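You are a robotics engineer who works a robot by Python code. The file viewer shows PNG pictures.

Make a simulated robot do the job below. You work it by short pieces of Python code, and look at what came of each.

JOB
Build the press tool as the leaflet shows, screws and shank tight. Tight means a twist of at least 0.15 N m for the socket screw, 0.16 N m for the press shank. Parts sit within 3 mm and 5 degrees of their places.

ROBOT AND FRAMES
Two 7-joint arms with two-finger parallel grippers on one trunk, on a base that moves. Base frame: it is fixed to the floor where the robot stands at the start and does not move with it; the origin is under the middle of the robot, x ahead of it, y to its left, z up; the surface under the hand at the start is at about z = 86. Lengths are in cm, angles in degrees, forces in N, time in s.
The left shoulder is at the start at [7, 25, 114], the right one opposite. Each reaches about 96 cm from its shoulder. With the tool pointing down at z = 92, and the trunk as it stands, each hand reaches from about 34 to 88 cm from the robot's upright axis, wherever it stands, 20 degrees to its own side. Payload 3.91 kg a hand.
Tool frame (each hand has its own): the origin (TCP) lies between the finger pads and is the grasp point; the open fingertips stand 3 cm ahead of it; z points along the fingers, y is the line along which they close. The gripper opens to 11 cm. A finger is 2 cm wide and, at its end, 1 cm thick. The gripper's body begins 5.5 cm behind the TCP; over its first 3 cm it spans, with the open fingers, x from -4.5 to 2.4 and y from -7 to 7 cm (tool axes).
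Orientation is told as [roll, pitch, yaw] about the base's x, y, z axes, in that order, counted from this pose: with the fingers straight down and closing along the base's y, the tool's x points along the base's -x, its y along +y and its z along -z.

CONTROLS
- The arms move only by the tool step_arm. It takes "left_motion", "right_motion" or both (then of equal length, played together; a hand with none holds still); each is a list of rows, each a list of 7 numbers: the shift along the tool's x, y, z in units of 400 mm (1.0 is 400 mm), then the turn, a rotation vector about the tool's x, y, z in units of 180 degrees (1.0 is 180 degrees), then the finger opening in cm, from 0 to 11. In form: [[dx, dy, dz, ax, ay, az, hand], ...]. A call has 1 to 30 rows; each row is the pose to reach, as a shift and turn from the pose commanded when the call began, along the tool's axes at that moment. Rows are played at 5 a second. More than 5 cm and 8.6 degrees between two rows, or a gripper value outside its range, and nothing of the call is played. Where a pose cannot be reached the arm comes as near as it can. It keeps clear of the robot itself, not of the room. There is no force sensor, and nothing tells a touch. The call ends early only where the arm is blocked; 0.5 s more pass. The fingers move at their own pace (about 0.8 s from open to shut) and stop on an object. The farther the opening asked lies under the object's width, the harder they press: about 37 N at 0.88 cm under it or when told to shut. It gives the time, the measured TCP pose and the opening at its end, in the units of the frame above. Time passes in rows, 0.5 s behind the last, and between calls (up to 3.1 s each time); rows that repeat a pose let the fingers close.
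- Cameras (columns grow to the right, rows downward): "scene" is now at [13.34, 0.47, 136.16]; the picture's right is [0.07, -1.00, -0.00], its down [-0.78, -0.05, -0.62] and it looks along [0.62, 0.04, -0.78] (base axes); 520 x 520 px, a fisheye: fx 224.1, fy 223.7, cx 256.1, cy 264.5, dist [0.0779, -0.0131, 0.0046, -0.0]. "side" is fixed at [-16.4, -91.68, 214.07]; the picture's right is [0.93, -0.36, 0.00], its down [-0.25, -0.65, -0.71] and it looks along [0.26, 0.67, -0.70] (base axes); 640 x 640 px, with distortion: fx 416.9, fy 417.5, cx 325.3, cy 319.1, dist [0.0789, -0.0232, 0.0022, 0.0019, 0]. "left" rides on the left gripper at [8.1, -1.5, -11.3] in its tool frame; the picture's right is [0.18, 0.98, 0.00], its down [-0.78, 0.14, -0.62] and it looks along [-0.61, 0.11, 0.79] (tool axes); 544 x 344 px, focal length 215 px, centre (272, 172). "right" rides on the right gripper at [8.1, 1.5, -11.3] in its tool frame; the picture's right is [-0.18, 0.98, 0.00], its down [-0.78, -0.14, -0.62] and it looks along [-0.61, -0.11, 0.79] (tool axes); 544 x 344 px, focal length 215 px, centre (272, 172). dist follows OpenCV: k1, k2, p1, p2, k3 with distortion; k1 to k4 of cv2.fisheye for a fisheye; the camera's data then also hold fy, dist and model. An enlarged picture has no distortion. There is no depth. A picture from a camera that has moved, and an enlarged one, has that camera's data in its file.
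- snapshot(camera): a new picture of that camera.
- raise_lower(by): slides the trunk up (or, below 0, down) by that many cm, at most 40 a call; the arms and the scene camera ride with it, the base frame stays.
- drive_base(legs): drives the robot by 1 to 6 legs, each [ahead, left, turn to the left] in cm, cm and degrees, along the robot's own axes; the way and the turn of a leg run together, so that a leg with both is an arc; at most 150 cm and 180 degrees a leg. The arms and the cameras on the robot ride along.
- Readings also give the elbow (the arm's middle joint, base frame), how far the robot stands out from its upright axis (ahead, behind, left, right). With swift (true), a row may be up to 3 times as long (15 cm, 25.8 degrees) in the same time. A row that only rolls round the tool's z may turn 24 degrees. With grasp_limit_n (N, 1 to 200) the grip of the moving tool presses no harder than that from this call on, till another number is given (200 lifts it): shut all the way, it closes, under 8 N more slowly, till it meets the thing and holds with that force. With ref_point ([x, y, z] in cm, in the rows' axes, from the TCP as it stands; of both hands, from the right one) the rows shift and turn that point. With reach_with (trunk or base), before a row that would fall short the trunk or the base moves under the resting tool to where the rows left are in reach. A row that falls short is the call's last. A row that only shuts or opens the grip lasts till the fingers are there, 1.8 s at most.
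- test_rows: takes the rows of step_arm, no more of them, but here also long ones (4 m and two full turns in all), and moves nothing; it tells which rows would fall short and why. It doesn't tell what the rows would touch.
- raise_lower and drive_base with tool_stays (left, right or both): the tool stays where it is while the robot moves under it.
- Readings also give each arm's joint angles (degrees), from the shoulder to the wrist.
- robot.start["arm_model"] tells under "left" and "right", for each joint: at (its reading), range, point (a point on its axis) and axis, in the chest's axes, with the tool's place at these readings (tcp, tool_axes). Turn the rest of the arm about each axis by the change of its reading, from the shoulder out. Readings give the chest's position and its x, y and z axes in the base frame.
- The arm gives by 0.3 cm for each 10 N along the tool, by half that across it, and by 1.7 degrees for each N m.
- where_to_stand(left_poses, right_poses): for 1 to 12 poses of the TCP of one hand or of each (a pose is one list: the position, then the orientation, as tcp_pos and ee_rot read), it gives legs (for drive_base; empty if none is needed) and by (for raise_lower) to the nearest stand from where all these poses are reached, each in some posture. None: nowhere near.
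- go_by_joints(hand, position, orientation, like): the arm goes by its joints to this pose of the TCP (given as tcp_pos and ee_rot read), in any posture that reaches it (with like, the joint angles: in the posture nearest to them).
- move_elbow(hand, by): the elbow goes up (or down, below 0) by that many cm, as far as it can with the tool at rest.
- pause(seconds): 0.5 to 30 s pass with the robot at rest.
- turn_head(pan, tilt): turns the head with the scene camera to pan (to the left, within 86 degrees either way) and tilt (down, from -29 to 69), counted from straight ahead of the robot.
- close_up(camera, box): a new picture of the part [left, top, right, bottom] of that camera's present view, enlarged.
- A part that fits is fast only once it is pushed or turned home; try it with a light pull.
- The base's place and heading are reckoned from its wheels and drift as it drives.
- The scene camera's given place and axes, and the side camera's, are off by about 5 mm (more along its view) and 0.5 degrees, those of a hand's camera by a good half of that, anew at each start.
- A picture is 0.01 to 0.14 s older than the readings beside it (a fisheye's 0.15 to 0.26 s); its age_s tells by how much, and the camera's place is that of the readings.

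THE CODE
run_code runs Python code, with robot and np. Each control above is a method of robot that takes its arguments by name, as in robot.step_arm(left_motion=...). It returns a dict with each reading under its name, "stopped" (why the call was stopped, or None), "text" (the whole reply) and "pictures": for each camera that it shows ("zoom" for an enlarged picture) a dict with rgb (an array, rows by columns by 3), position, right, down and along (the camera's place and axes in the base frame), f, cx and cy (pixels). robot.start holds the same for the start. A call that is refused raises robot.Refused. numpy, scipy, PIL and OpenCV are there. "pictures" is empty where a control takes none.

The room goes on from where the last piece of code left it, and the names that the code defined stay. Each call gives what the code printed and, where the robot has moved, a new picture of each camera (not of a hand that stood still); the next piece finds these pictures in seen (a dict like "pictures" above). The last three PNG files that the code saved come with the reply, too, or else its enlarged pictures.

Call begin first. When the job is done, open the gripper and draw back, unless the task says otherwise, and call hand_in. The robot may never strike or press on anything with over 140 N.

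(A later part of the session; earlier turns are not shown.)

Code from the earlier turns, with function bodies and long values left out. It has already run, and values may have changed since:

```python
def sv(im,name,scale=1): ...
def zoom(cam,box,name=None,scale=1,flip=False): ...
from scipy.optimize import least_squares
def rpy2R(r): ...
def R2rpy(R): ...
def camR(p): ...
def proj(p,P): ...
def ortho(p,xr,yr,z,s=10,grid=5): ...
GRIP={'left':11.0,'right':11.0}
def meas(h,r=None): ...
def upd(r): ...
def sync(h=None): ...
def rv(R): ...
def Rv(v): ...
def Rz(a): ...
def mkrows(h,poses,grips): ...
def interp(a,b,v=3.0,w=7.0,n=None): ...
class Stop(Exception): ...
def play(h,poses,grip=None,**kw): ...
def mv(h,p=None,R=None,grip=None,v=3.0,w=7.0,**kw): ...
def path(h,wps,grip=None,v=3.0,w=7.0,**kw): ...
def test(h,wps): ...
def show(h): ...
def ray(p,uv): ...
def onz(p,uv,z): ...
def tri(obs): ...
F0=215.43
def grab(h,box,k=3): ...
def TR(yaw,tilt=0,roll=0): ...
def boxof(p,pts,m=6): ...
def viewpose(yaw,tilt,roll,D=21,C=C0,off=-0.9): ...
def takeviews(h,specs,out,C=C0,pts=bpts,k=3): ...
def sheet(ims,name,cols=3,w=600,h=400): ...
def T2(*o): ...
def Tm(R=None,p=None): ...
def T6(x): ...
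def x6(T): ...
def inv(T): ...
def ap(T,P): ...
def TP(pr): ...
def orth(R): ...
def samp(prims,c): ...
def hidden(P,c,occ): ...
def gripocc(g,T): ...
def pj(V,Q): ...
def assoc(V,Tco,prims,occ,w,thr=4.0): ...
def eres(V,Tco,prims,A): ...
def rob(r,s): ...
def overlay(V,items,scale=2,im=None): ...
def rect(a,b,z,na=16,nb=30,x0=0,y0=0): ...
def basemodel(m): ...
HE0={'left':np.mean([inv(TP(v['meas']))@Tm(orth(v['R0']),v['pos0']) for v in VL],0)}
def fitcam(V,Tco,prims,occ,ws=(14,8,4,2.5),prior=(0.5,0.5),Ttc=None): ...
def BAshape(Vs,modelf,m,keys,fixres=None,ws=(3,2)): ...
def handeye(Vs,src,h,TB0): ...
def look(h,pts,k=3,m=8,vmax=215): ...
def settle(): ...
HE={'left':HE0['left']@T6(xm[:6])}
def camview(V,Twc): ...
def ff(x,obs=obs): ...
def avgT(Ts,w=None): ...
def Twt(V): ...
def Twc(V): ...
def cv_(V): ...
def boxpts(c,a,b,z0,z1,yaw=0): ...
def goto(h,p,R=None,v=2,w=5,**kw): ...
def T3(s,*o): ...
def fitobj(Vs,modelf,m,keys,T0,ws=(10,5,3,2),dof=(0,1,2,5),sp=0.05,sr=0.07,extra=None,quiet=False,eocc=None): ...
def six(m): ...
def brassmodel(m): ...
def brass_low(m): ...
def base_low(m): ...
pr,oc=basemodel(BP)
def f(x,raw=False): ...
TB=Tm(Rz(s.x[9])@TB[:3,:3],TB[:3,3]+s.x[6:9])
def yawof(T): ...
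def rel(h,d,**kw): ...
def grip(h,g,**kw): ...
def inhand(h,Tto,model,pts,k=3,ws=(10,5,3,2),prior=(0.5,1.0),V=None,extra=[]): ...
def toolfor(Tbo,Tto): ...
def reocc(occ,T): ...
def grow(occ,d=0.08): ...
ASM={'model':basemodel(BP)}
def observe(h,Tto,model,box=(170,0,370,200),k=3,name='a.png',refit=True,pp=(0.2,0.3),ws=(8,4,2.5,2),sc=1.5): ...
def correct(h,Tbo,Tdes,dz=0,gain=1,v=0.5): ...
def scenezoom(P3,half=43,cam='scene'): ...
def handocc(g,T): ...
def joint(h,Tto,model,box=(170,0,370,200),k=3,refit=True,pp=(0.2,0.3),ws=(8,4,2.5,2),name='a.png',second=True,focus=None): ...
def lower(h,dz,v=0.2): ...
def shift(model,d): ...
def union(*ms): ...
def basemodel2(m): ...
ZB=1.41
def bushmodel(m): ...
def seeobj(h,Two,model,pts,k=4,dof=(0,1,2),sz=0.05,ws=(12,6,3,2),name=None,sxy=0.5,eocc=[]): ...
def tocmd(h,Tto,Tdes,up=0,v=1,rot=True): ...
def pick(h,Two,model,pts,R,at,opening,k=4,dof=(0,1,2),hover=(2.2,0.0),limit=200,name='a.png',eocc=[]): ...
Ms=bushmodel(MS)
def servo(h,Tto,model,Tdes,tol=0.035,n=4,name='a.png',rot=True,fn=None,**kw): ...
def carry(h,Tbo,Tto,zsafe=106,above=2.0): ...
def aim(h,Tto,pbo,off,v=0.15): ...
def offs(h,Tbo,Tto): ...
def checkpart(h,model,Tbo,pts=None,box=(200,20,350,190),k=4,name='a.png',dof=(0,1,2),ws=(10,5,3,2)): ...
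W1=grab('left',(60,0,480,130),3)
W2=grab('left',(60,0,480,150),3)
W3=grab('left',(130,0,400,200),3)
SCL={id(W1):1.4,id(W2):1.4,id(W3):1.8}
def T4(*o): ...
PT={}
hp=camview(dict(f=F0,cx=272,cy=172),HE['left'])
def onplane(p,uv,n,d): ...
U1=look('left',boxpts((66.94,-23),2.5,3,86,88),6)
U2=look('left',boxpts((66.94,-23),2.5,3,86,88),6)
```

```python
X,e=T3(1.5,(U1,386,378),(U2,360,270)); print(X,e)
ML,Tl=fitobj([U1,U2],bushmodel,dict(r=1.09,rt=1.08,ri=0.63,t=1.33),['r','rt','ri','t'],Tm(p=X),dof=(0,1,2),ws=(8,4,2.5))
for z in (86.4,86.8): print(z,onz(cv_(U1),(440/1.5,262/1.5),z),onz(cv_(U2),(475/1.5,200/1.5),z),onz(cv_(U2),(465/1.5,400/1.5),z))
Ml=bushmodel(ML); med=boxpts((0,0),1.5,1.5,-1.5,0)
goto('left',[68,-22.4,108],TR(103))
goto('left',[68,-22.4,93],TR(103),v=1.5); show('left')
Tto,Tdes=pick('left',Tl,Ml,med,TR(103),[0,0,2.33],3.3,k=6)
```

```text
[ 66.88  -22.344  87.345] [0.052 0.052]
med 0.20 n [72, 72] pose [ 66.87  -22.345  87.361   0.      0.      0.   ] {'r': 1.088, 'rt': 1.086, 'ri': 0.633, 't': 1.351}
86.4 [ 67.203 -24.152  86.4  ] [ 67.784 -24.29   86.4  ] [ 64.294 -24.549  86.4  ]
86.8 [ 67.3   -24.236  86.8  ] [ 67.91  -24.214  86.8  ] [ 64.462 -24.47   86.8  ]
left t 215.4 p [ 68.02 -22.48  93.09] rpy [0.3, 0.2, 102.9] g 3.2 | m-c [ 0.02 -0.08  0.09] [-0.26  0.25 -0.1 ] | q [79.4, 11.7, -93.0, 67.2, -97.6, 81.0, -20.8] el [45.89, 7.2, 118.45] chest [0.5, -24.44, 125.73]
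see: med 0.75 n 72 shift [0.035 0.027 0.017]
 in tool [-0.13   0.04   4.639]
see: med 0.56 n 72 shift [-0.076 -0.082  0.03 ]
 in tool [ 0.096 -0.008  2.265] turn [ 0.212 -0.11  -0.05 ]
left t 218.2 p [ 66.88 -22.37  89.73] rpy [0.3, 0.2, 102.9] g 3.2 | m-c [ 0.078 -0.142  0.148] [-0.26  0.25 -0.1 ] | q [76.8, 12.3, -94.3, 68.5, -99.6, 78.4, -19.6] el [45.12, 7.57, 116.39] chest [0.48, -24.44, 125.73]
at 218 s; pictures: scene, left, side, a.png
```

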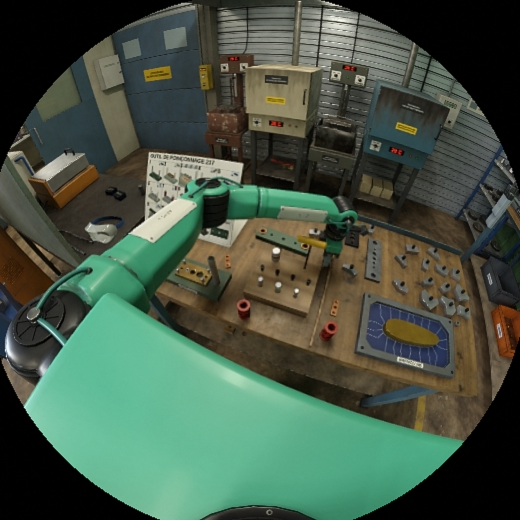

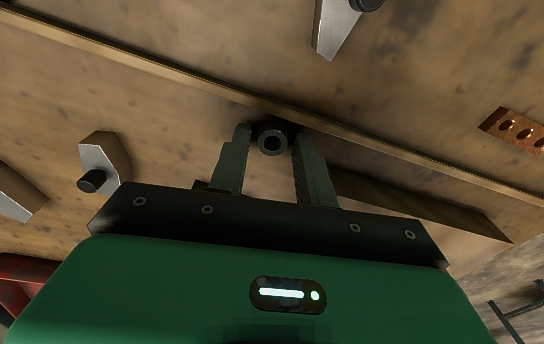

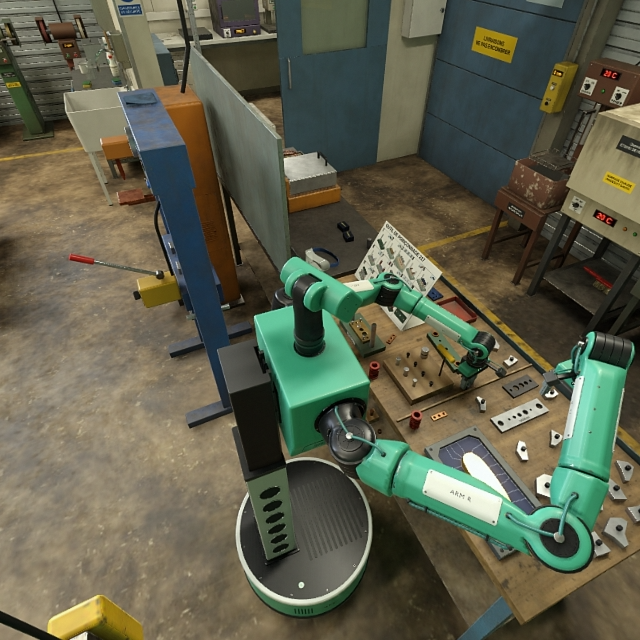

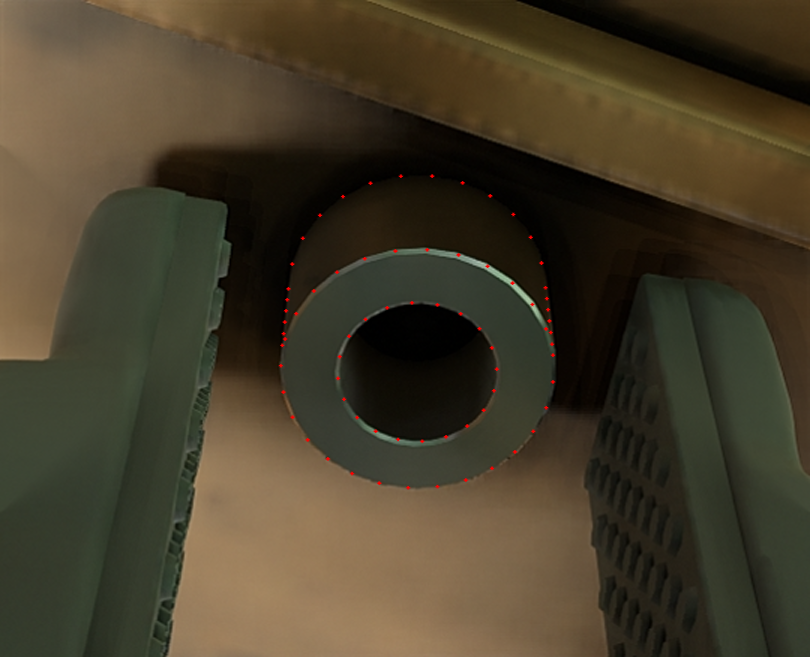

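```python
ML={k:v*1.003 for k,v in ML.items()}; Ml=bushmodel(ML)
print(grip('left',0)); Tto[1,3]=0
rel('left',[0,0,2],v=1); rel('left',[1.5,0,1],v=1); settle()
Tto,V=inhand('left',Tto,Ml,med,k=6,prior=(0.1,0.3),ws=(6,3,2)); print(Tto[:3,3],rv(Tto[:3,:3]@Tdes[:3,:3].T))
sv(overlay(V,[(V['Tcp'],*Ml)],1.5),'b.png')
def withyaw(Tto,yaw):
    """re-label the round part's frame so that it has the base's axes when the tool has this yaw"""
    T=Tto.copy(); A=TR(yaw)@T[:3,:3]; a=yawof(TB)-np.degrees(np.arctan2(A[1,0],A[0,0])); return T@Tm(Rz(a))
Tto=withyaw(Tto,108)
ASM['model']=union(ASM['model'],shift(([q for q in Ms[0][:2]],[]),[0,2.5,ZB-0.01]))
Td=Tm(p=[0,-2.3,ZB+1.38+0.2])
carry('left',Td,Tto,zsafe=109,above=1.0)
kwb=dict(box=(205,40,340,190),k=4,pp=(0.03,0.1))
def approach(h,Tto,model,pbo,steps=(0.5,0.0,0.0),name='a.png',fn=None,**kw):
    fn=fn or observe; O=[]
    Tbo,Tto=fn(h,Tto,model,name=None,**kw); O.append(offs(h,Tbo,Tto))
    for up in steps:
        aim(h,Tto,np.array(pbo)+[0,0,up],np.average(O,0,np.arange(1,len(O)+1)),v=0.4)
        Tbo,Tto=fn(h,Tto,model,name=name,**kw); O.append(offs(h,Tbo,Tto))
    return Tbo,Tto,np.average(O,0,np.arange(1,len(O)+1))
Tbo,Tto,o=approach('left',Tto,Ml,Td[:3,3],(0.4,0.0),**kwb); print(o)
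```

```text
2.04
in hand: med 0.42 n 49 change [-0.003  0.023 -0.032  0.115  0.045 -0.005]
[ 0.073 -0.002  2.296] [ 0.195 -0.232 -0.045]
left t 232.0 p [41.4  12.67 94.94] rpy [0.4, 0.2, 108.2] g 2.04 | m-c [-0.1    0.038  0.195] [-0.03  0.21  0.2 ] | q [75.2, 77.4, -94.7, 126.7, -104.0, 76.5, -20.9] el [17.01, 39.31, 123.1] chest [0.32, -24.31, 125.8]
part 0.35/50 base 0.29/152 slip [ 0.    -0.001 -0.001 -0.     0.001  0.   ] | in base [-0.083 -2.336  4.045 -0.006  0.162  0.163] | vis-cmd [-0.075 -0.039  0.056]
part 0.38/49 base 0.20/150 slip [-0.009 -0.004  0.005  0.002  0.012  0.009] | in base [ 0.071 -2.374  3.498  0.036  0.196  0.137] | vis-cmd [ 0.011 -0.105  0.159]
part 0.29/49 base 0.26/142 slip [ 0.007  0.001 -0.003  0.005 -0.009 -0.006] | in base [ 0.104 -2.349  3.029  0.027  0.143  0.179] | vis-cmd [ 0.08  -0.127  0.167]
[ 0.025 -0.104  0.146]
at 235 s; pictures: scene, left, side, b.png, a.png
```

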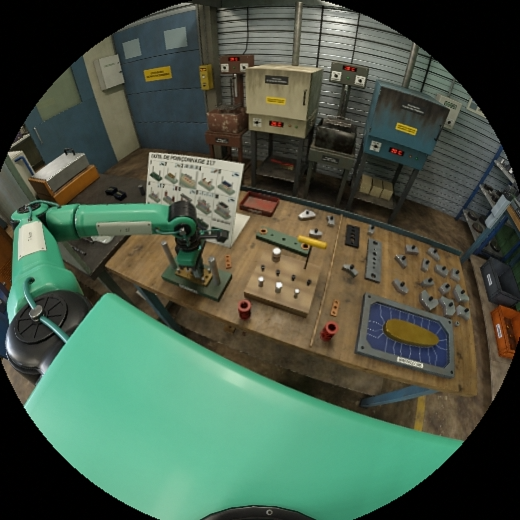

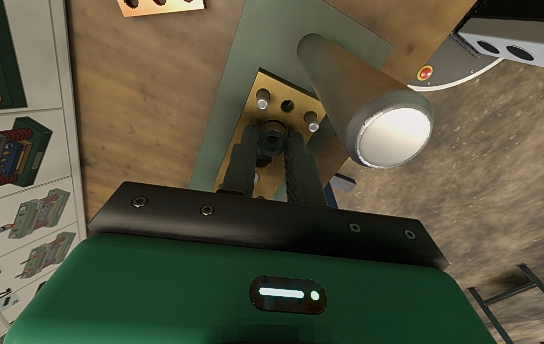

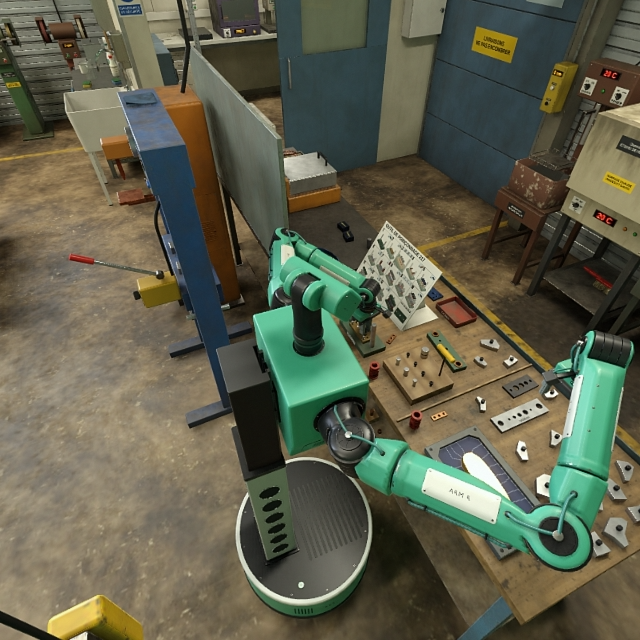

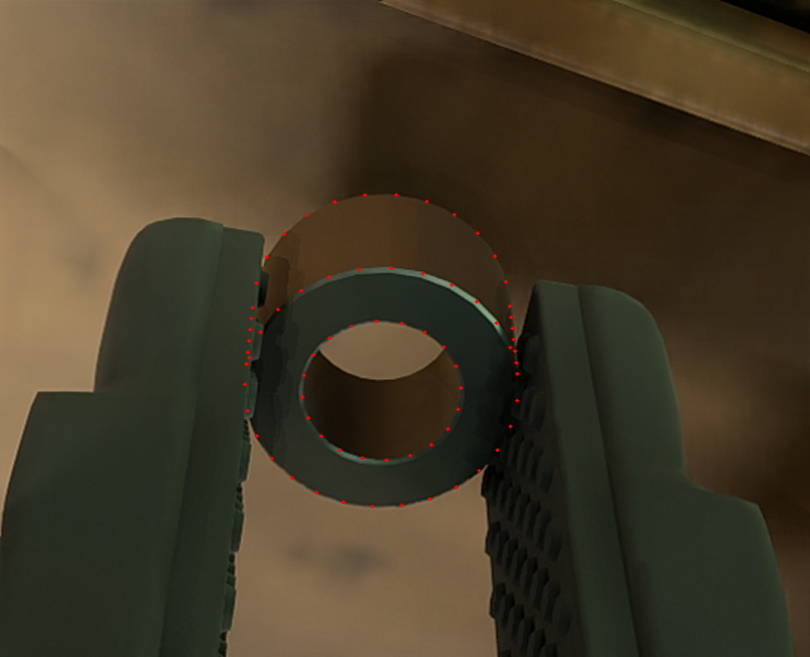

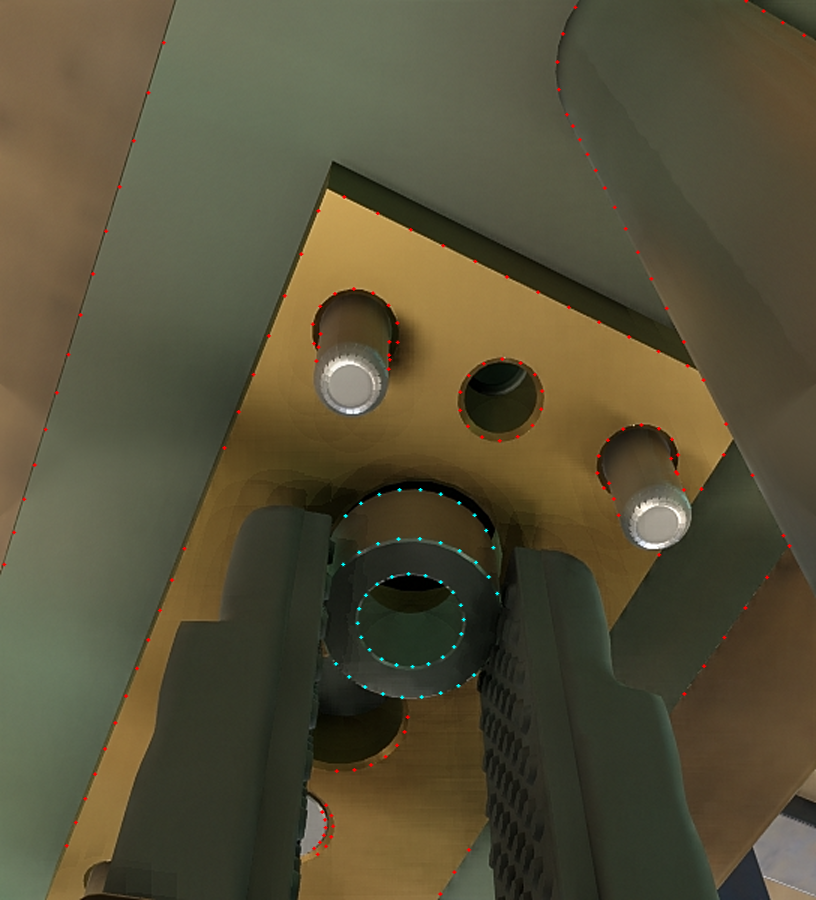

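```python
o=np.array([0.07,-0.12,0.16])
aim('left',Tto,[0,-2.3,2.3],o)
kwb['pp']=(0.1,0.5)
Tbo,Tto=observe('left',Tto,Ml,**kwb); print(offs('left',Tbo,Tto)); show('left')
```

```text
part 0.37/39 base 0.44/135 slip [-0.004 -0.01   0.018  0.031  0.03   0.011] | in base [ 0.045 -2.287  2.236 -0.073  0.399  0.225] | vis-cmd [ 0.131 -0.088  0.078]
[ 0.117 -0.093  0.079]
left t 236.5 p [41.58 12.68 93.06] rpy [0.6, 0.3, 108.3] g 2.04 | m-c [ 0.149 -0.076  0.166] [-0.19  0.36  0.3 ] | q [73.2, 76.5, -95.5, 125.2, -105.6, 74.6, -21.0] el [17.34, 39.04, 122.47] chest [0.28, -24.32, 125.8]
at 237 s; pictures: scene, left, side, a.png
```

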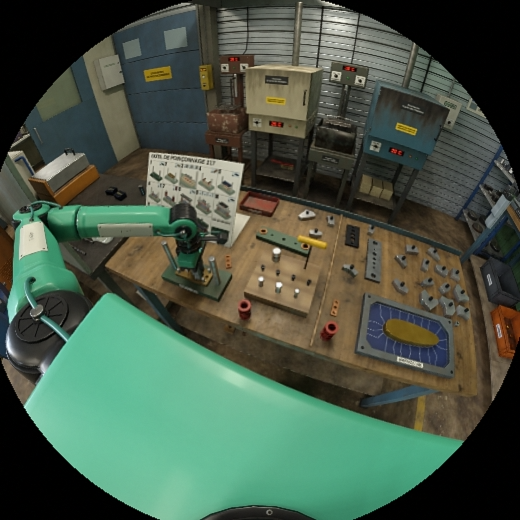

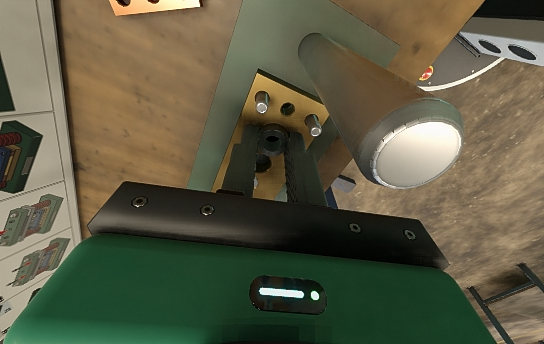

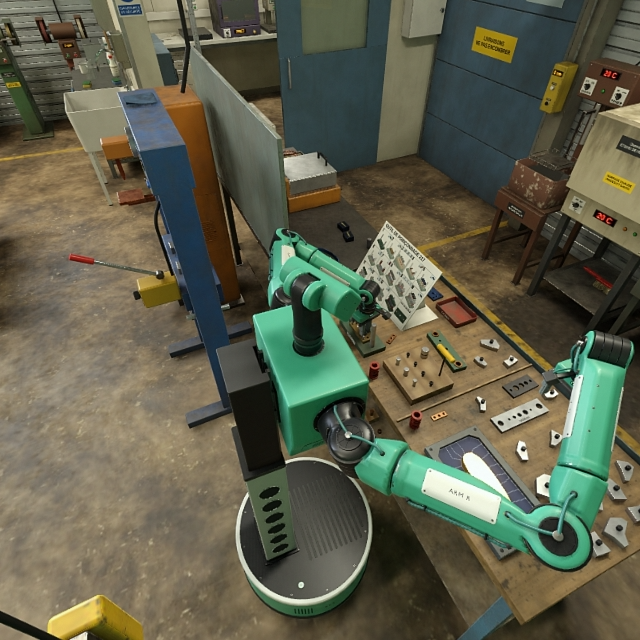

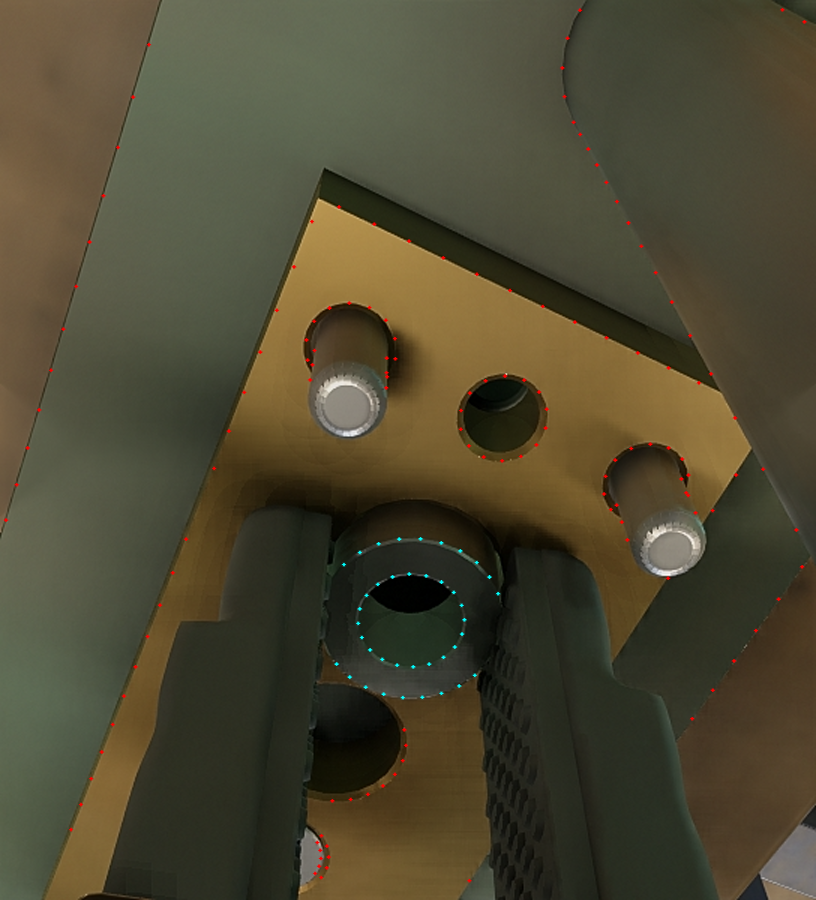

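```python
print(grip('left',2.8))
rel('left',[0,0,2.5],v=0.7); settle()
checkpart('left',Ml,Tm(p=[0,-2.3,ZB]))
rel('left',[0,0,14],v=2); show('left')
```

```text
2.86
base 0.41/212 part 0.42/48 in base [ 0.004 -2.316  1.422  0.     0.     0.   ]
left t 241.3 p [ 41.48  12.85 109.49] rpy [0.2, 0.1, 108.3] g 2.86 | m-c [0.049 0.094 0.096] [0.12 0.05 0.3 ] | q [86.1, 79.7, -80.9, 129.7, -87.1, 94.3, -21.9] el [16.0, 39.73, 125.66] chest [0.32, -24.3, 125.8]
at 241 s; pictures: scene, left, side, a.png
```

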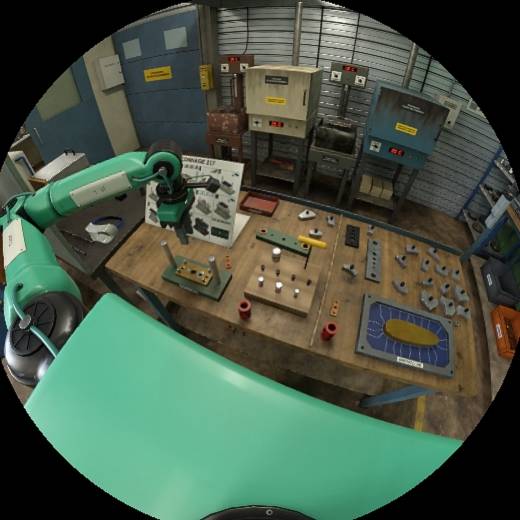

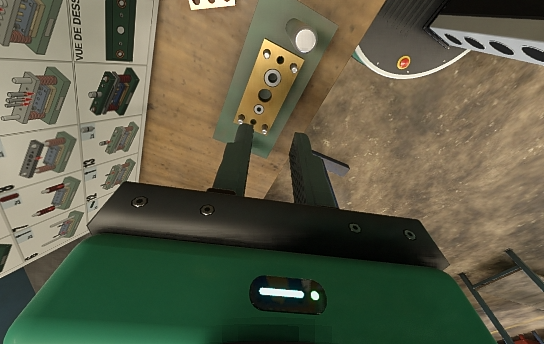

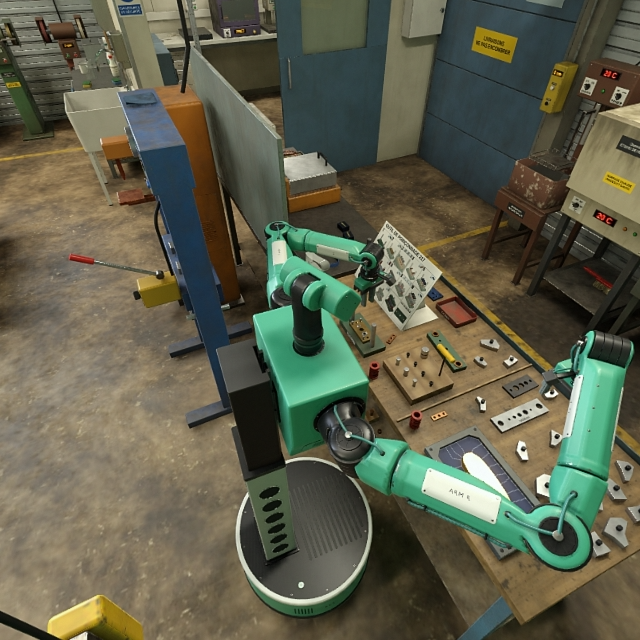

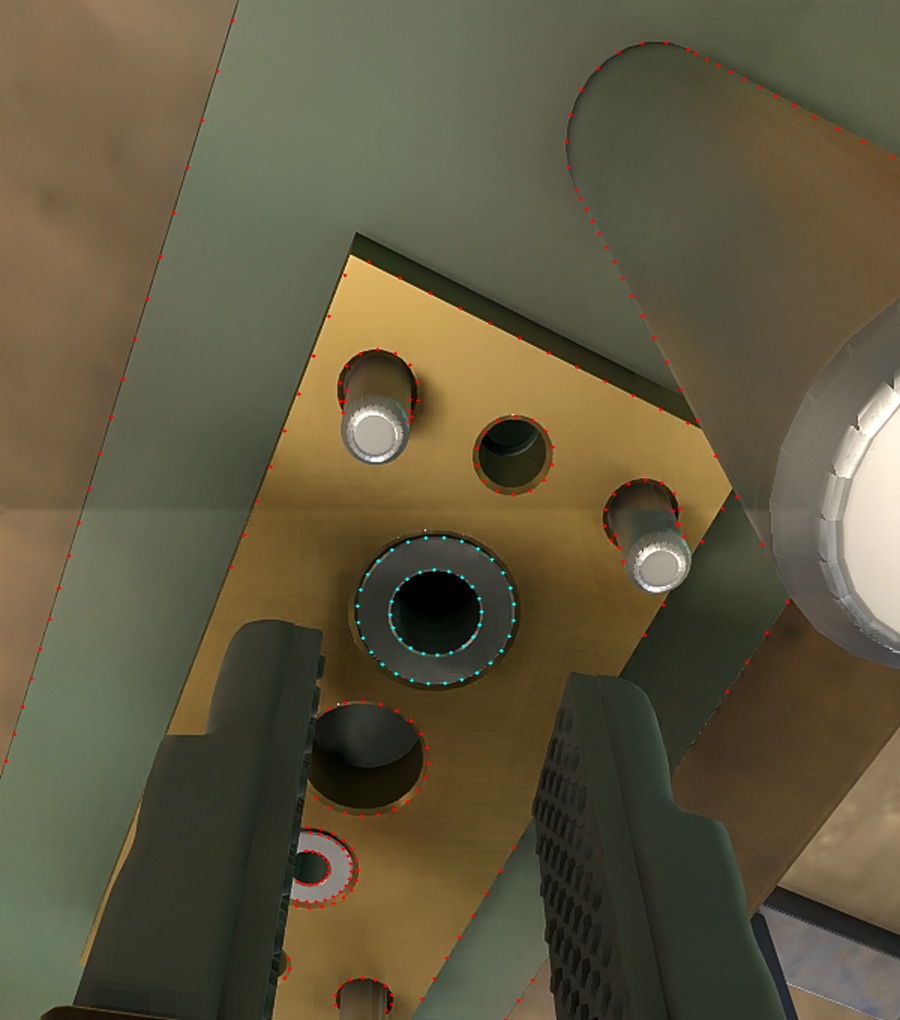

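```python
ASM['model']=union(ASM['model'],shift(([q for q in Ml[0][:2]],[]),[0,-2.3,ZB-0.01]))
goto('left',[42,20,112],TR(93))
sync('right')
GRIP['right']=11
gp=boxpts((76.5,-39.5),11.5,4,86,87.5)
VR=[]
Cg=np.array([76.5,-39.5,87.])
goto('right',[68,-50,118],TR(0)); show('right')
for s,D in [((0,0,0),21),((-45,-15,0),21),((-90,0,0),19),((-90,20,0),21),((-90,0,20),21),((-135,0,0),21),((-180,15,0),21),((-90,0,0),30)]:
    R=TR(*s); p=Cg+R@np.array([-0.9,0,-D])
    try: goto('right',p,R)
    except Stop as e: print(s,e); continue
    settle(); show('right'); VR.append(look('right',gp,3))
sheet([v['rgb'] for v in VR],'a.png',4,500,500)
```

```text
right t 245.7 p [ 67.71 -50.01 118.01] rpy [0.0, 0.1, 0.1] g 10.98 | m-c [-0.29 -0.01  0.01] [-0.   0.1  0.1] | q [100.7, 39.3, -90.2, 80.4, -83.0, 97.8, -138.4] el [38.79, -72.88, 131.69] chest [0.36, -24.14, 125.94]
right t 248.5 p [ 77.37 -39.36 107.8 ] rpy [0.0, 0.1, 0.2] g 10.98 | m-c [-0.03  0.14 -0.2 ] [-0.   0.1  0.2] | q [91.9, 17.7, -92.3, 53.3, -87.5, 89.7, -144.4] el [45.72, -59.48, 127.36] chest [0.42, -24.14, 125.92]
right t 251.5 p [ 72.96 -36.23 107.5 ] rpy [0.0, -15.1, -44.9] g 10.98 | m-c [-0.311  0.041 -0.017] [-0.07 -0.07  0.1 ] | q [95.7, 20.0, -98.9, 73.4, -98.0, 87.0, -81.2] el [45.26, -60.94, 128.99] chest [0.37, -24.15, 125.51]
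right t 254.4 p [ 76.28 -40.32 106.11] rpy [0.0, 0.1, -89.9] g 10.98 | m-c [-0.22  0.08  0.11] [0.1 0.  0.1] | q [91.1, 20.4, -92.7, 57.5, -88.0, 88.4, -52.9] el [45.0, -61.34, 126.37] chest [0.39, -24.18, 125.51]
right t 256.1 p [ 76.48 -47.47 106.46] rpy [-0.1, 19.7, -89.9] g 10.98 | m-c [-0.02   0.058  0.034] [-0.3   0.09  0.13] | q [86.0, 31.8, -83.3, 58.4, -77.5, 83.3, -64.5] el [42.0, -68.63, 123.24] chest [0.31, -24.23, 125.61]
right t 258.2 p [ 69.2  -40.31 106.78] rpy [20.1, 0.1, -90.1] g 10.98 | m-c [-0.118  0.09   0.046] [ 0.1 -0.1 -0.1] | q [92.9, 35.2, -95.4, 92.8, -105.3, 75.6, -29.4] el [41.01, -70.59, 127.21] chest [0.29, -24.2, 125.69]
right t 261.3 p [ 75.73 -40.01 108.05] rpy [0.0, -0.1, -135.0] g 10.98 | m-c [-0.134  0.126  0.05 ] [-0.07  0.07 -0.  ] | q [91.5, 21.1, -90.5, 59.4, -88.8, 90.5, -6.6] el [45.06, -61.64, 126.66] chest [0.42, -24.2, 125.78]
right t 264.2 p [ 70.18 -39.53 106.99] rpy [0.1, 14.7, 179.8] g 10.98 | m-c [-0.015 -0.03  -0.062] [-0.1   0.3  -0.23] | q [90.6, 32.1, -91.2, 86.8, -101.8, 80.6, 56.1] el [41.86, -68.54, 125.95] chest [0.39, -24.23, 125.78]
right t 269.0 p [ 76.37 -40.54 117.16] rpy [-0.1, 0.0, -90.1] g 10.98 | m-c [-0.13 -0.14  0.16] [ 0.   0.1 -0.1] | q [97.7, 19.2, -87.7, 54.6, -86.9, 98.0, -54.1] el [45.24, -60.49, 131.13] chest [0.43, -24.2, 125.78]
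at 269 s; pictures: scene, right, left, side, a.png
```

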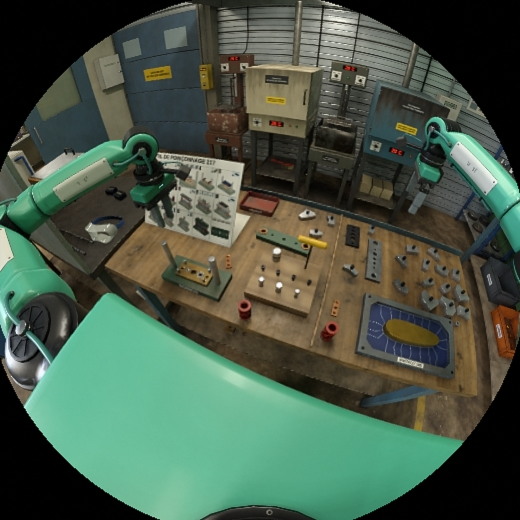

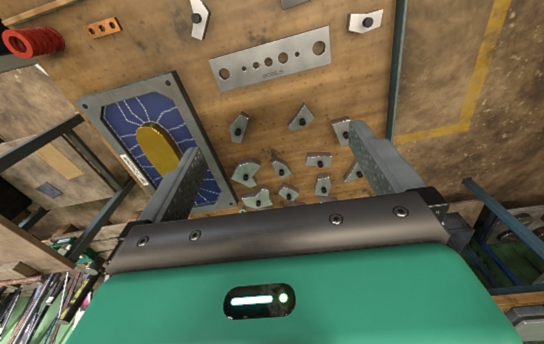

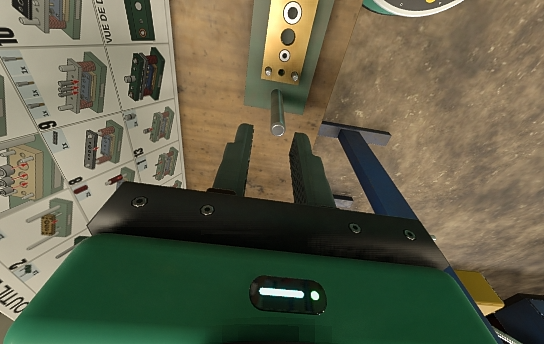

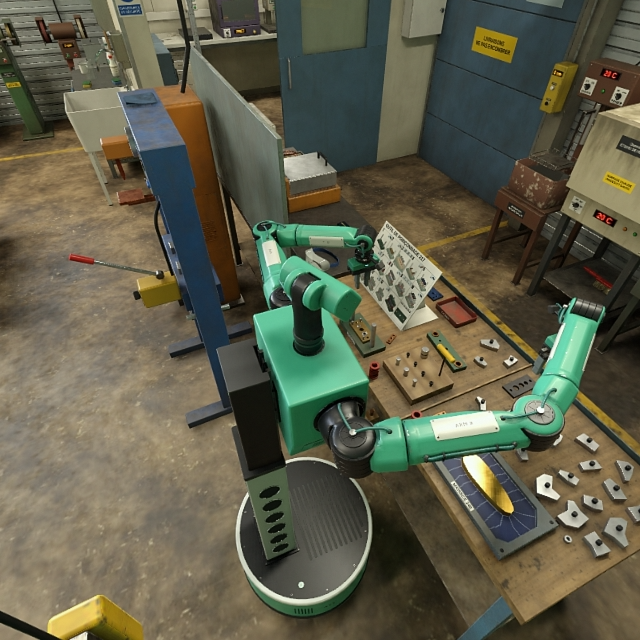

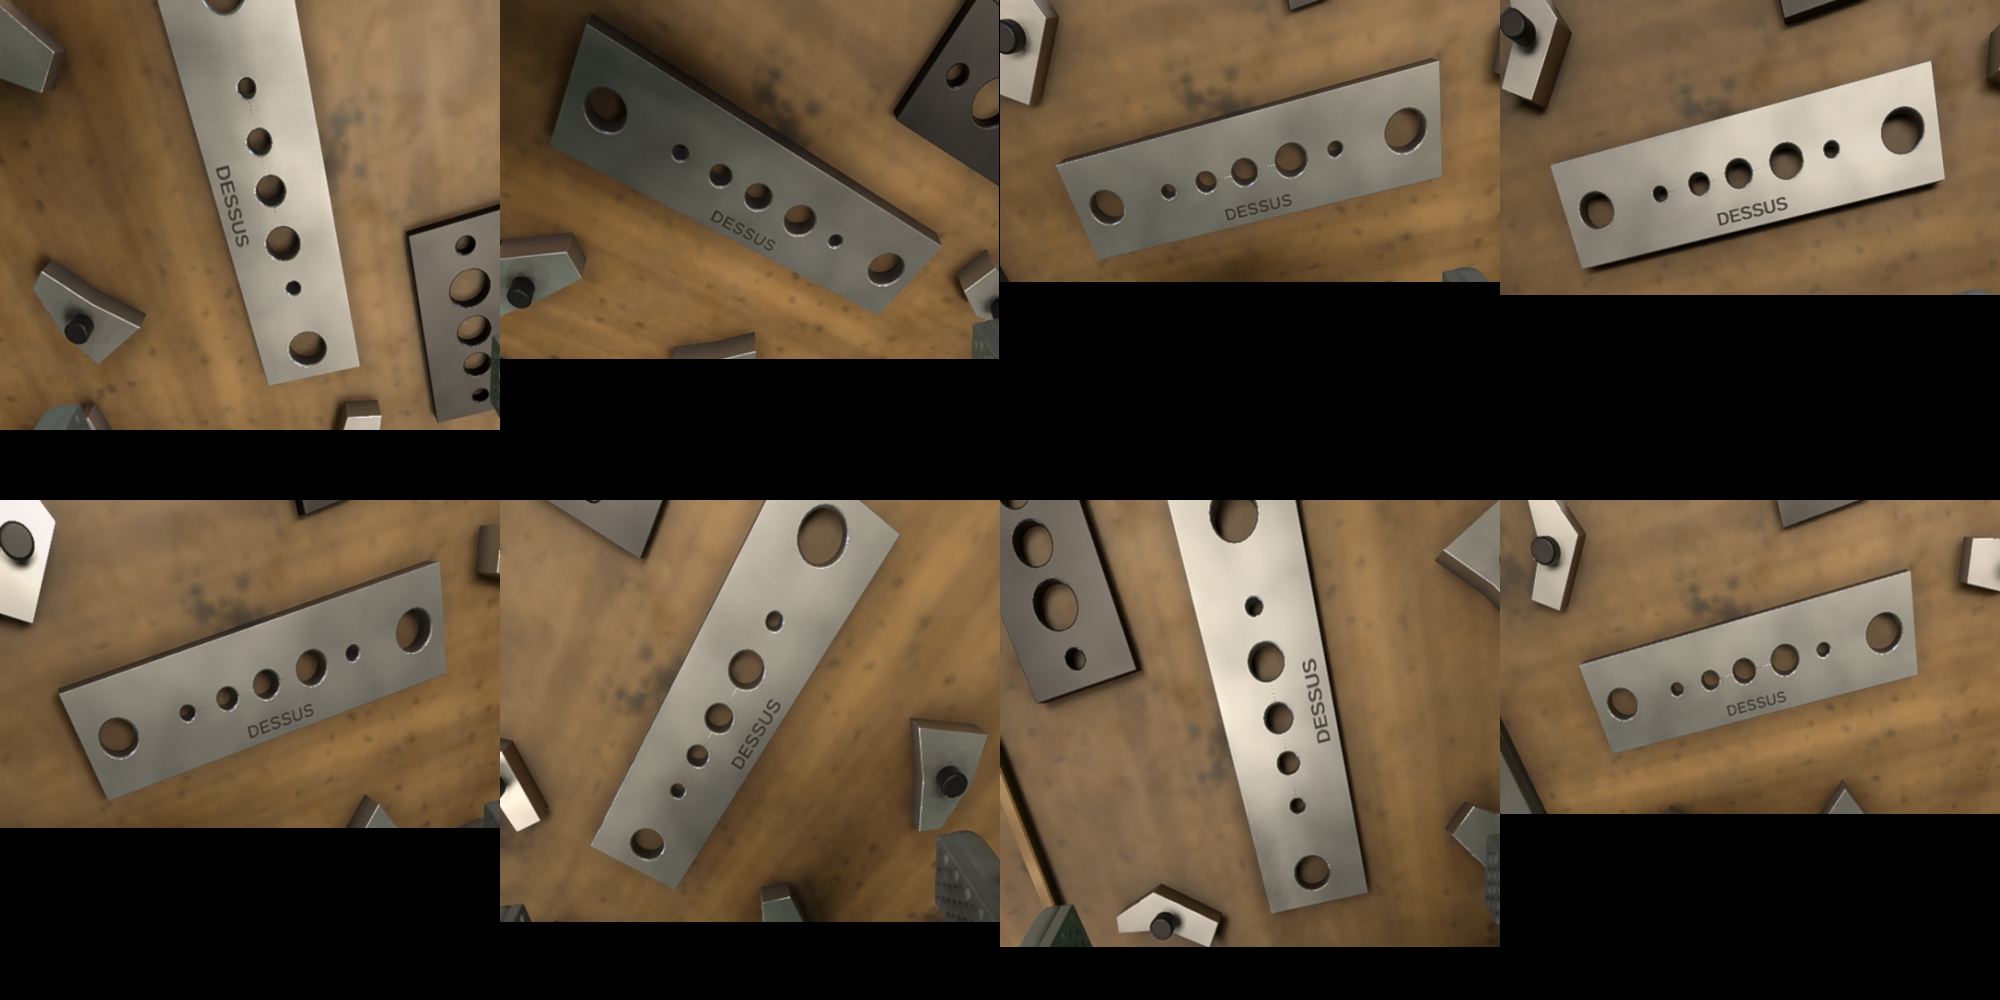

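```python
HE0['right']=avgT([inv(TP(v['meas']))@Tm(orth(v['R0']),v['pos0']) for v in VR]); HE['right']=HE0['right'].copy(); print(HE0['right'])
v=VR[2]; s_=min(500/v['rgb'].shape[1],500/v['rgb'].shape[0])
for nm,uv in dict(c1=(57,164),c2=(99,259),c3=(441,177),c4=(439,61),hL=(107,207),s1=(169,191),p3=(206,181),p2=(244,171),p1=(290,159),s2=(335,148),hR=(405,129)).items(): print(nm,onz(cv_(v),np.array(uv)/s_,87.2))
FR=[]
for g in (11,7,3):
    mv('right',grip=g); settle(); FR.append(grab('right',[145,70,415,200],4)); print(FR[-1]['g'],FR[-1]['rgb'].shape)
for v,n in zip(FR,'abc'): sv(v['rgb'][100:],n+'.png',1.5)
```

```text
[[ -0.178  -0.776  -0.605   7.963]
 [  0.984  -0.14   -0.11    1.472]
 [  0.001  -0.615   0.788 -11.239]
 [  0.      0.      0.      1.   ]]
c1 [ 65.738 -37.91   87.2  ]
c2 [ 66.03  -43.533  87.2  ]
c3 [ 86.441 -42.315  87.2  ]
c4 [ 86.134 -36.724  87.2  ]
hL [ 67.614 -40.614  87.2  ]
s1 [ 71.369 -40.379  87.2  ]
p3 [ 73.55 -40.22  87.2 ]
p2 [ 75.737 -40.073  87.2  ]
p1 [ 78.318 -39.906  87.2  ]
s2 [ 80.775 -39.783  87.2  ]
hR [ 84.482 -39.505  87.2  ]
10.98 (520, 1080, 3)
6.98 (520, 1080, 3)
3.0 (520, 1080, 3)
at 272 s; pictures: scene, right, side, a.png, b.png, c.png
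```

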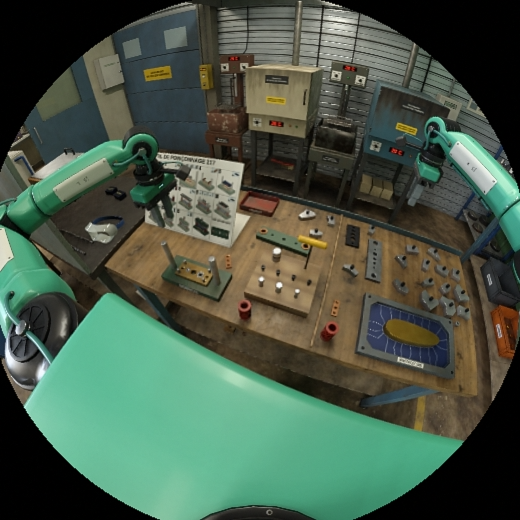

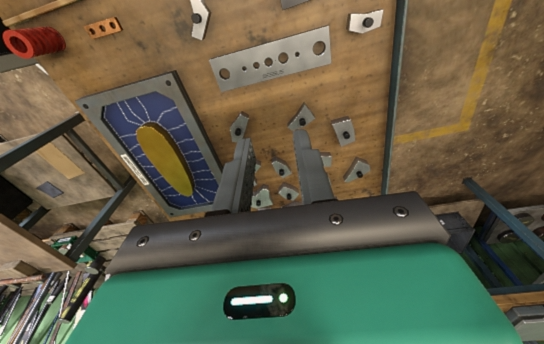

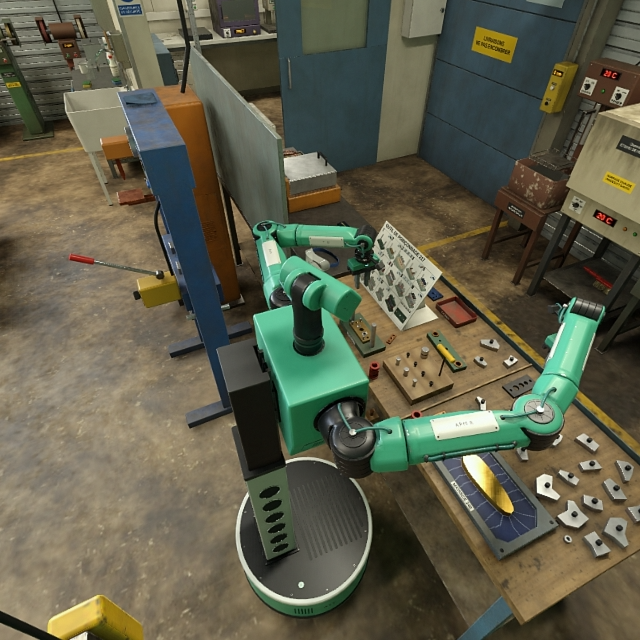

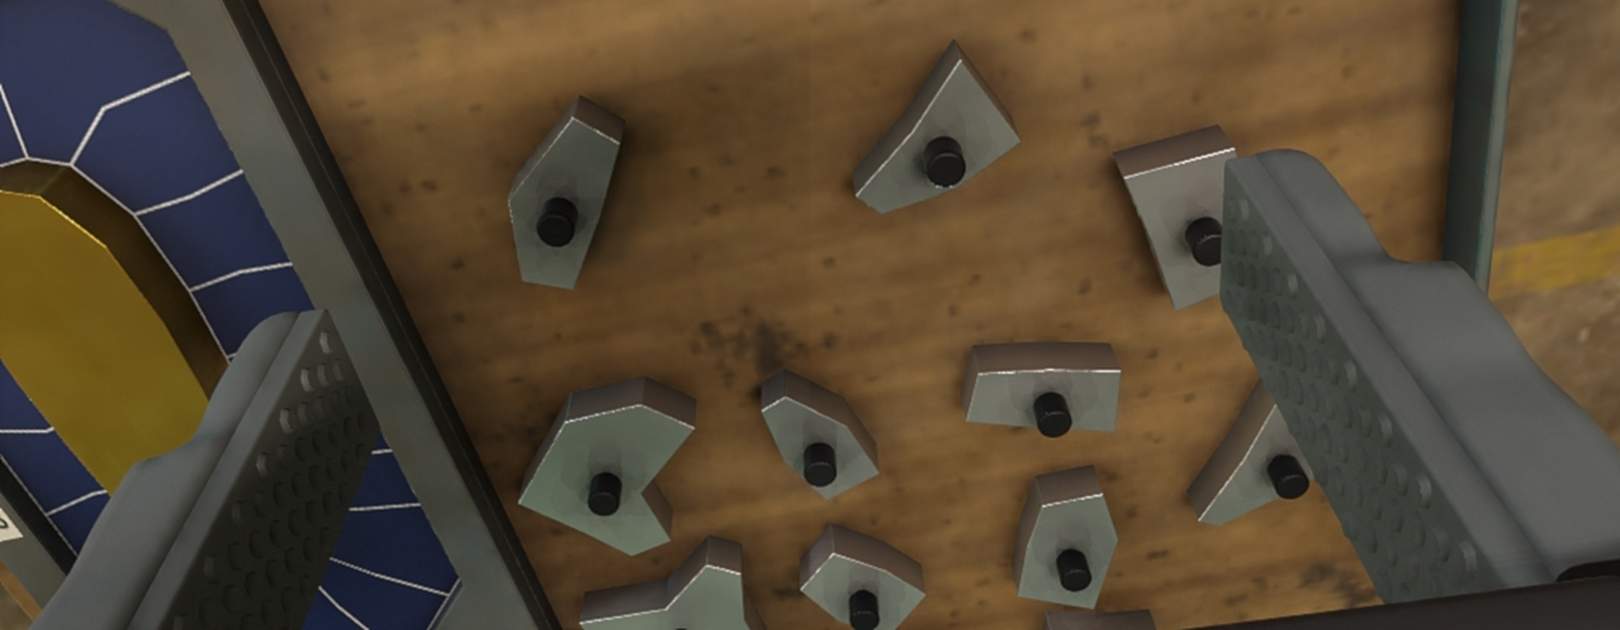

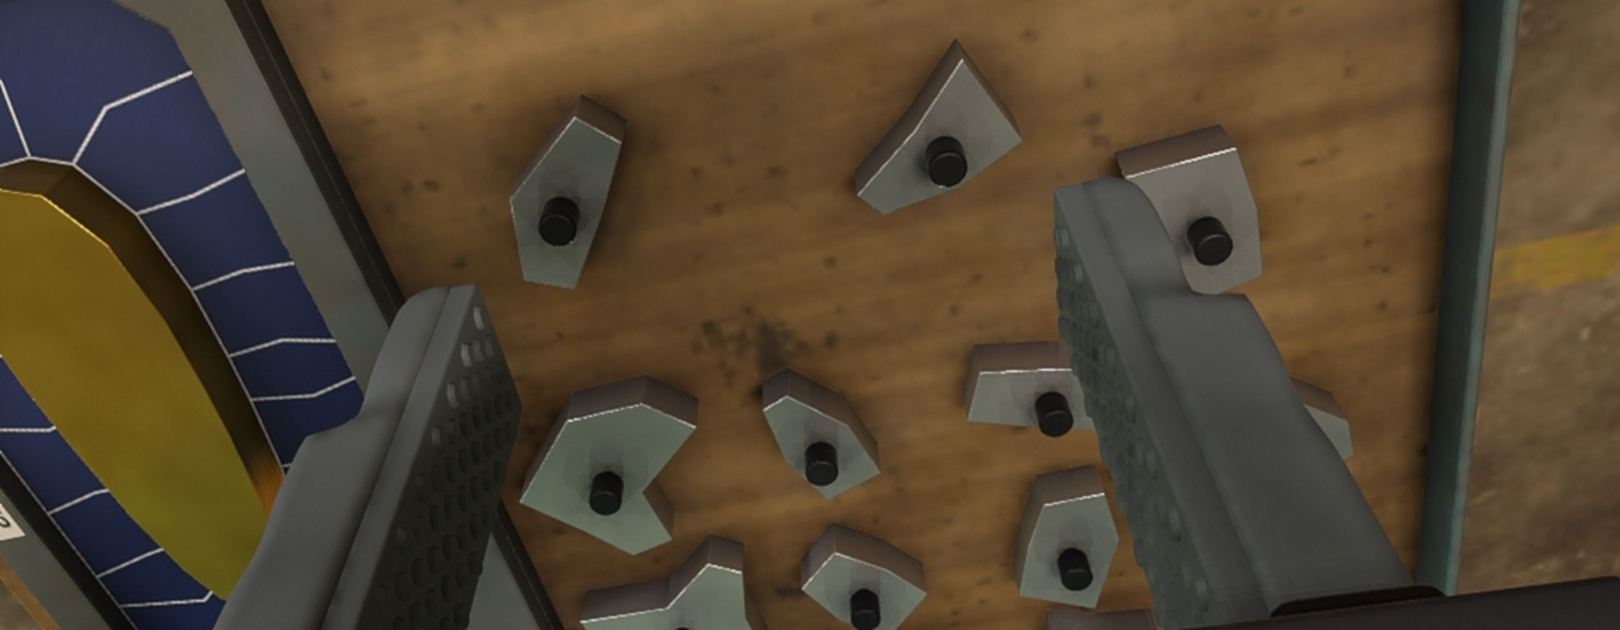

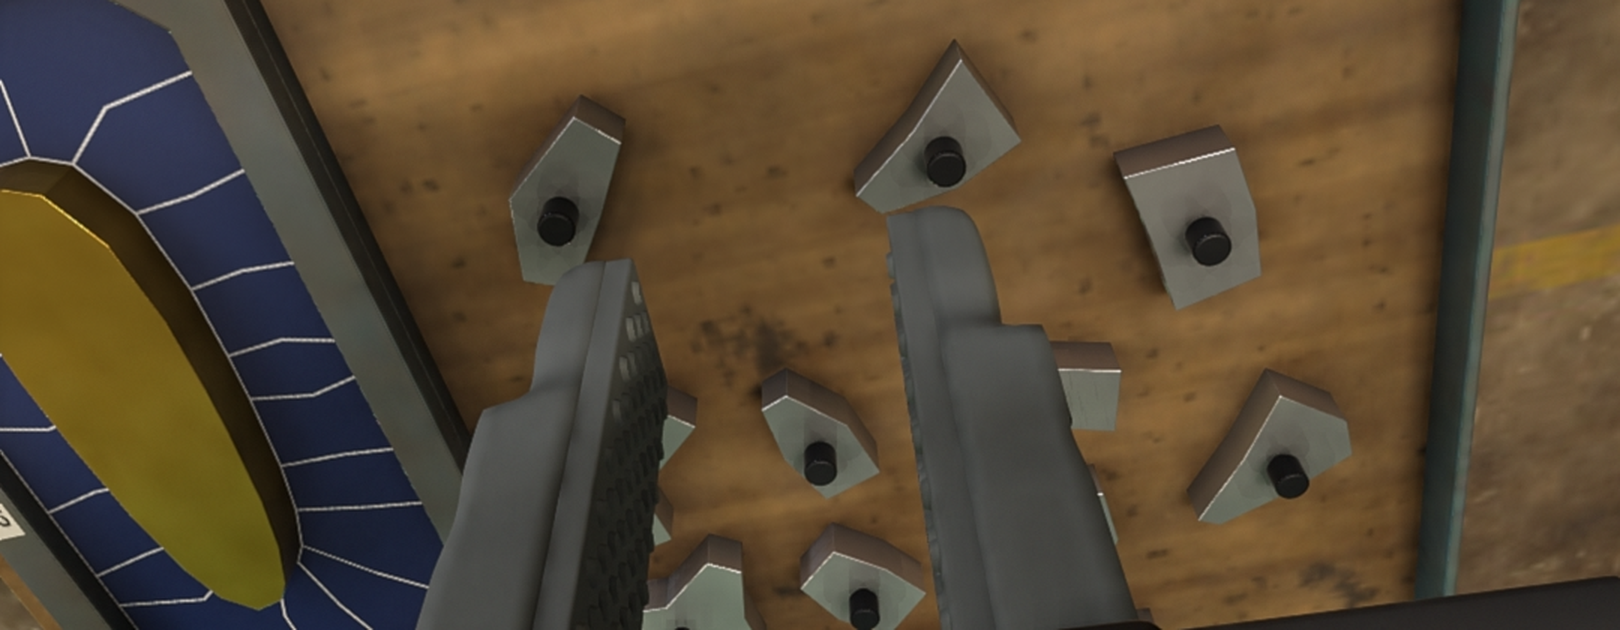

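```python
def graymodel(m):
    hs=[(8.4,m['rL']),(-8.4,m['rR']),(m['ys'],m['rs']),(-m['ys'],m['rs']),(m['y1'],m['r1']),(m['y2'],m['r2']),(m['y3'],m['r3'])]
    return rect(m['a'],m['b'],0,12,36)+[('c',(0,y,0),r,int(10+14*r)) for y,r in hs],[('b',(-m['a']+.01,-m['b']+.01,-m['t']+.01),(m['a']-.01,m['b']-.01,-.01))]
MG=dict(a=2.8,b=10.2,t=1.2,rL=1.0,rR=1.1,ys=4.7,rs=0.4,y1=-2.3,y2=0.3,y3=2.5,r1=0.85,r2=0.72,r3=0.57)
MG,Tg=fitobj(VR,graymodel,MG,['a','b','rL','rR','rs','r1','r2','r3'],Tm(Rz(93.5),[76.06,-40.07,87.2]),sp=0.3,sr=0.3,ws=(12,6,3,2))
pr,oc=graymodel(MG)
for v in VR: v['Tco'],e,n,x=fitcam(v,v['Tco'],pr,oc,Ttc=HE['right'],ws=(2,),prior=(1,0.5))
obsR=[(0,-1,1,326,309),(0,1,1,1224,161),(1,-1,1,475,285),(1,1,1,1055,189),(2,-1,1,630,259),(2,1,1,885,216),(0,1,-1,1221,305),(1,-1,-1,521,408),(0,-1,-1,381,432),(2,-1,-1,668,385)]
def f(x,raw=False):
    H=HE0['right']@T6(x[:6]); Tb=Tm(Rz(x[9])@Tg[:3,:3],Tg[:3,3]+x[6:9]); o=[]
    for v in VR:
        S_=Twt(v)@H; d=inv(v['Tco'])@inv(S_)@Tb; o.append(x6(d))
    o=np.array(o)
    fo=[proj(camview(FR[i],H),np.array([sx*0.954,s*(FR[i]['g']/2+0.084),2.952]))-np.array([u,v+150])/1.5 for i,s,sx,u,v in obsR]
    return (o,np.array(fo)) if raw else np.r_[(o/[.06,.06,.06,.25,.25,.08]).ravel(),np.ravel(fo)/1.5,x[:3]/0.3,x[3:6]/0.3]
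s=least_squares(f,np.zeros(10)); print(s.x); print(*f(s.x,True),sep='\n')
HE['right']=HE0['right']@T6(s.x[:6]); print(HE['right'])
MG,Tg=fitobj(VR,graymodel,MG,['a','b','rL','rR','rs','r1','r2','r3','ys','y1','y2','y3'],Tg,ws=(5,3,2))
sheet([overlay(v,[(v['Tco'],*graymodel(MG))],1.5) for v in VR[2:4]],'a.png',2,920,560)
```

```text
Traceback (most recent call last):
  File "code51", line 6, in <module>
    MG,Tg=fitobj(VR,graymodel,MG,['a','b','rL','rR','rs','r1','r2','r3'],Tm(Rz(93.5),[76.06,-40.07,87.2]),sp=0.3,sr=0.3,ws=(12,6,3,2))
          ~~~~~~^^^^^^^^^^^^^^^^^^^^^^^^^^^^^^^^^^^^^^^^^^^^^^^^^^^^^^^^^^^^^^^^^^^^^^^^^^^^^^^^^^^^^^^^^^^^^^^^^^^^^^^^^^^^^^^^^^^^^^
  File "code24", line 19, in fitobj
    s=least_squares(f,x,x_scale='jac',max_nfev=25); x=s.x
  File "code24", line 18, in f
    return np.concatenate([rob(eres(v,t,pr,A),max(w/5,0.4))*A['wt'] for v,t,A in zip(Vs,Tc,As)]+[x[nk+nd:]/np.tile([sp]*3+[sr]*3,len(Vs))*(1 if w<4 else 3),x[:nk+nd]*0.3])
                               ~~~~^^^^^^^^^^
  File "code18", line 71, in eres
    P,_,_=samp(prims,inv(Tco)[:3,3]); return ((pj(V,ap(Tco,P[A['k']]))-A['x'])*A['n']).sum(1)
                                                           ~^^^^^^^^
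IndexError: index 232 is out of bounds for axis 0 with size 232
at 272 s; pictures: none, as the robot has not moved
```

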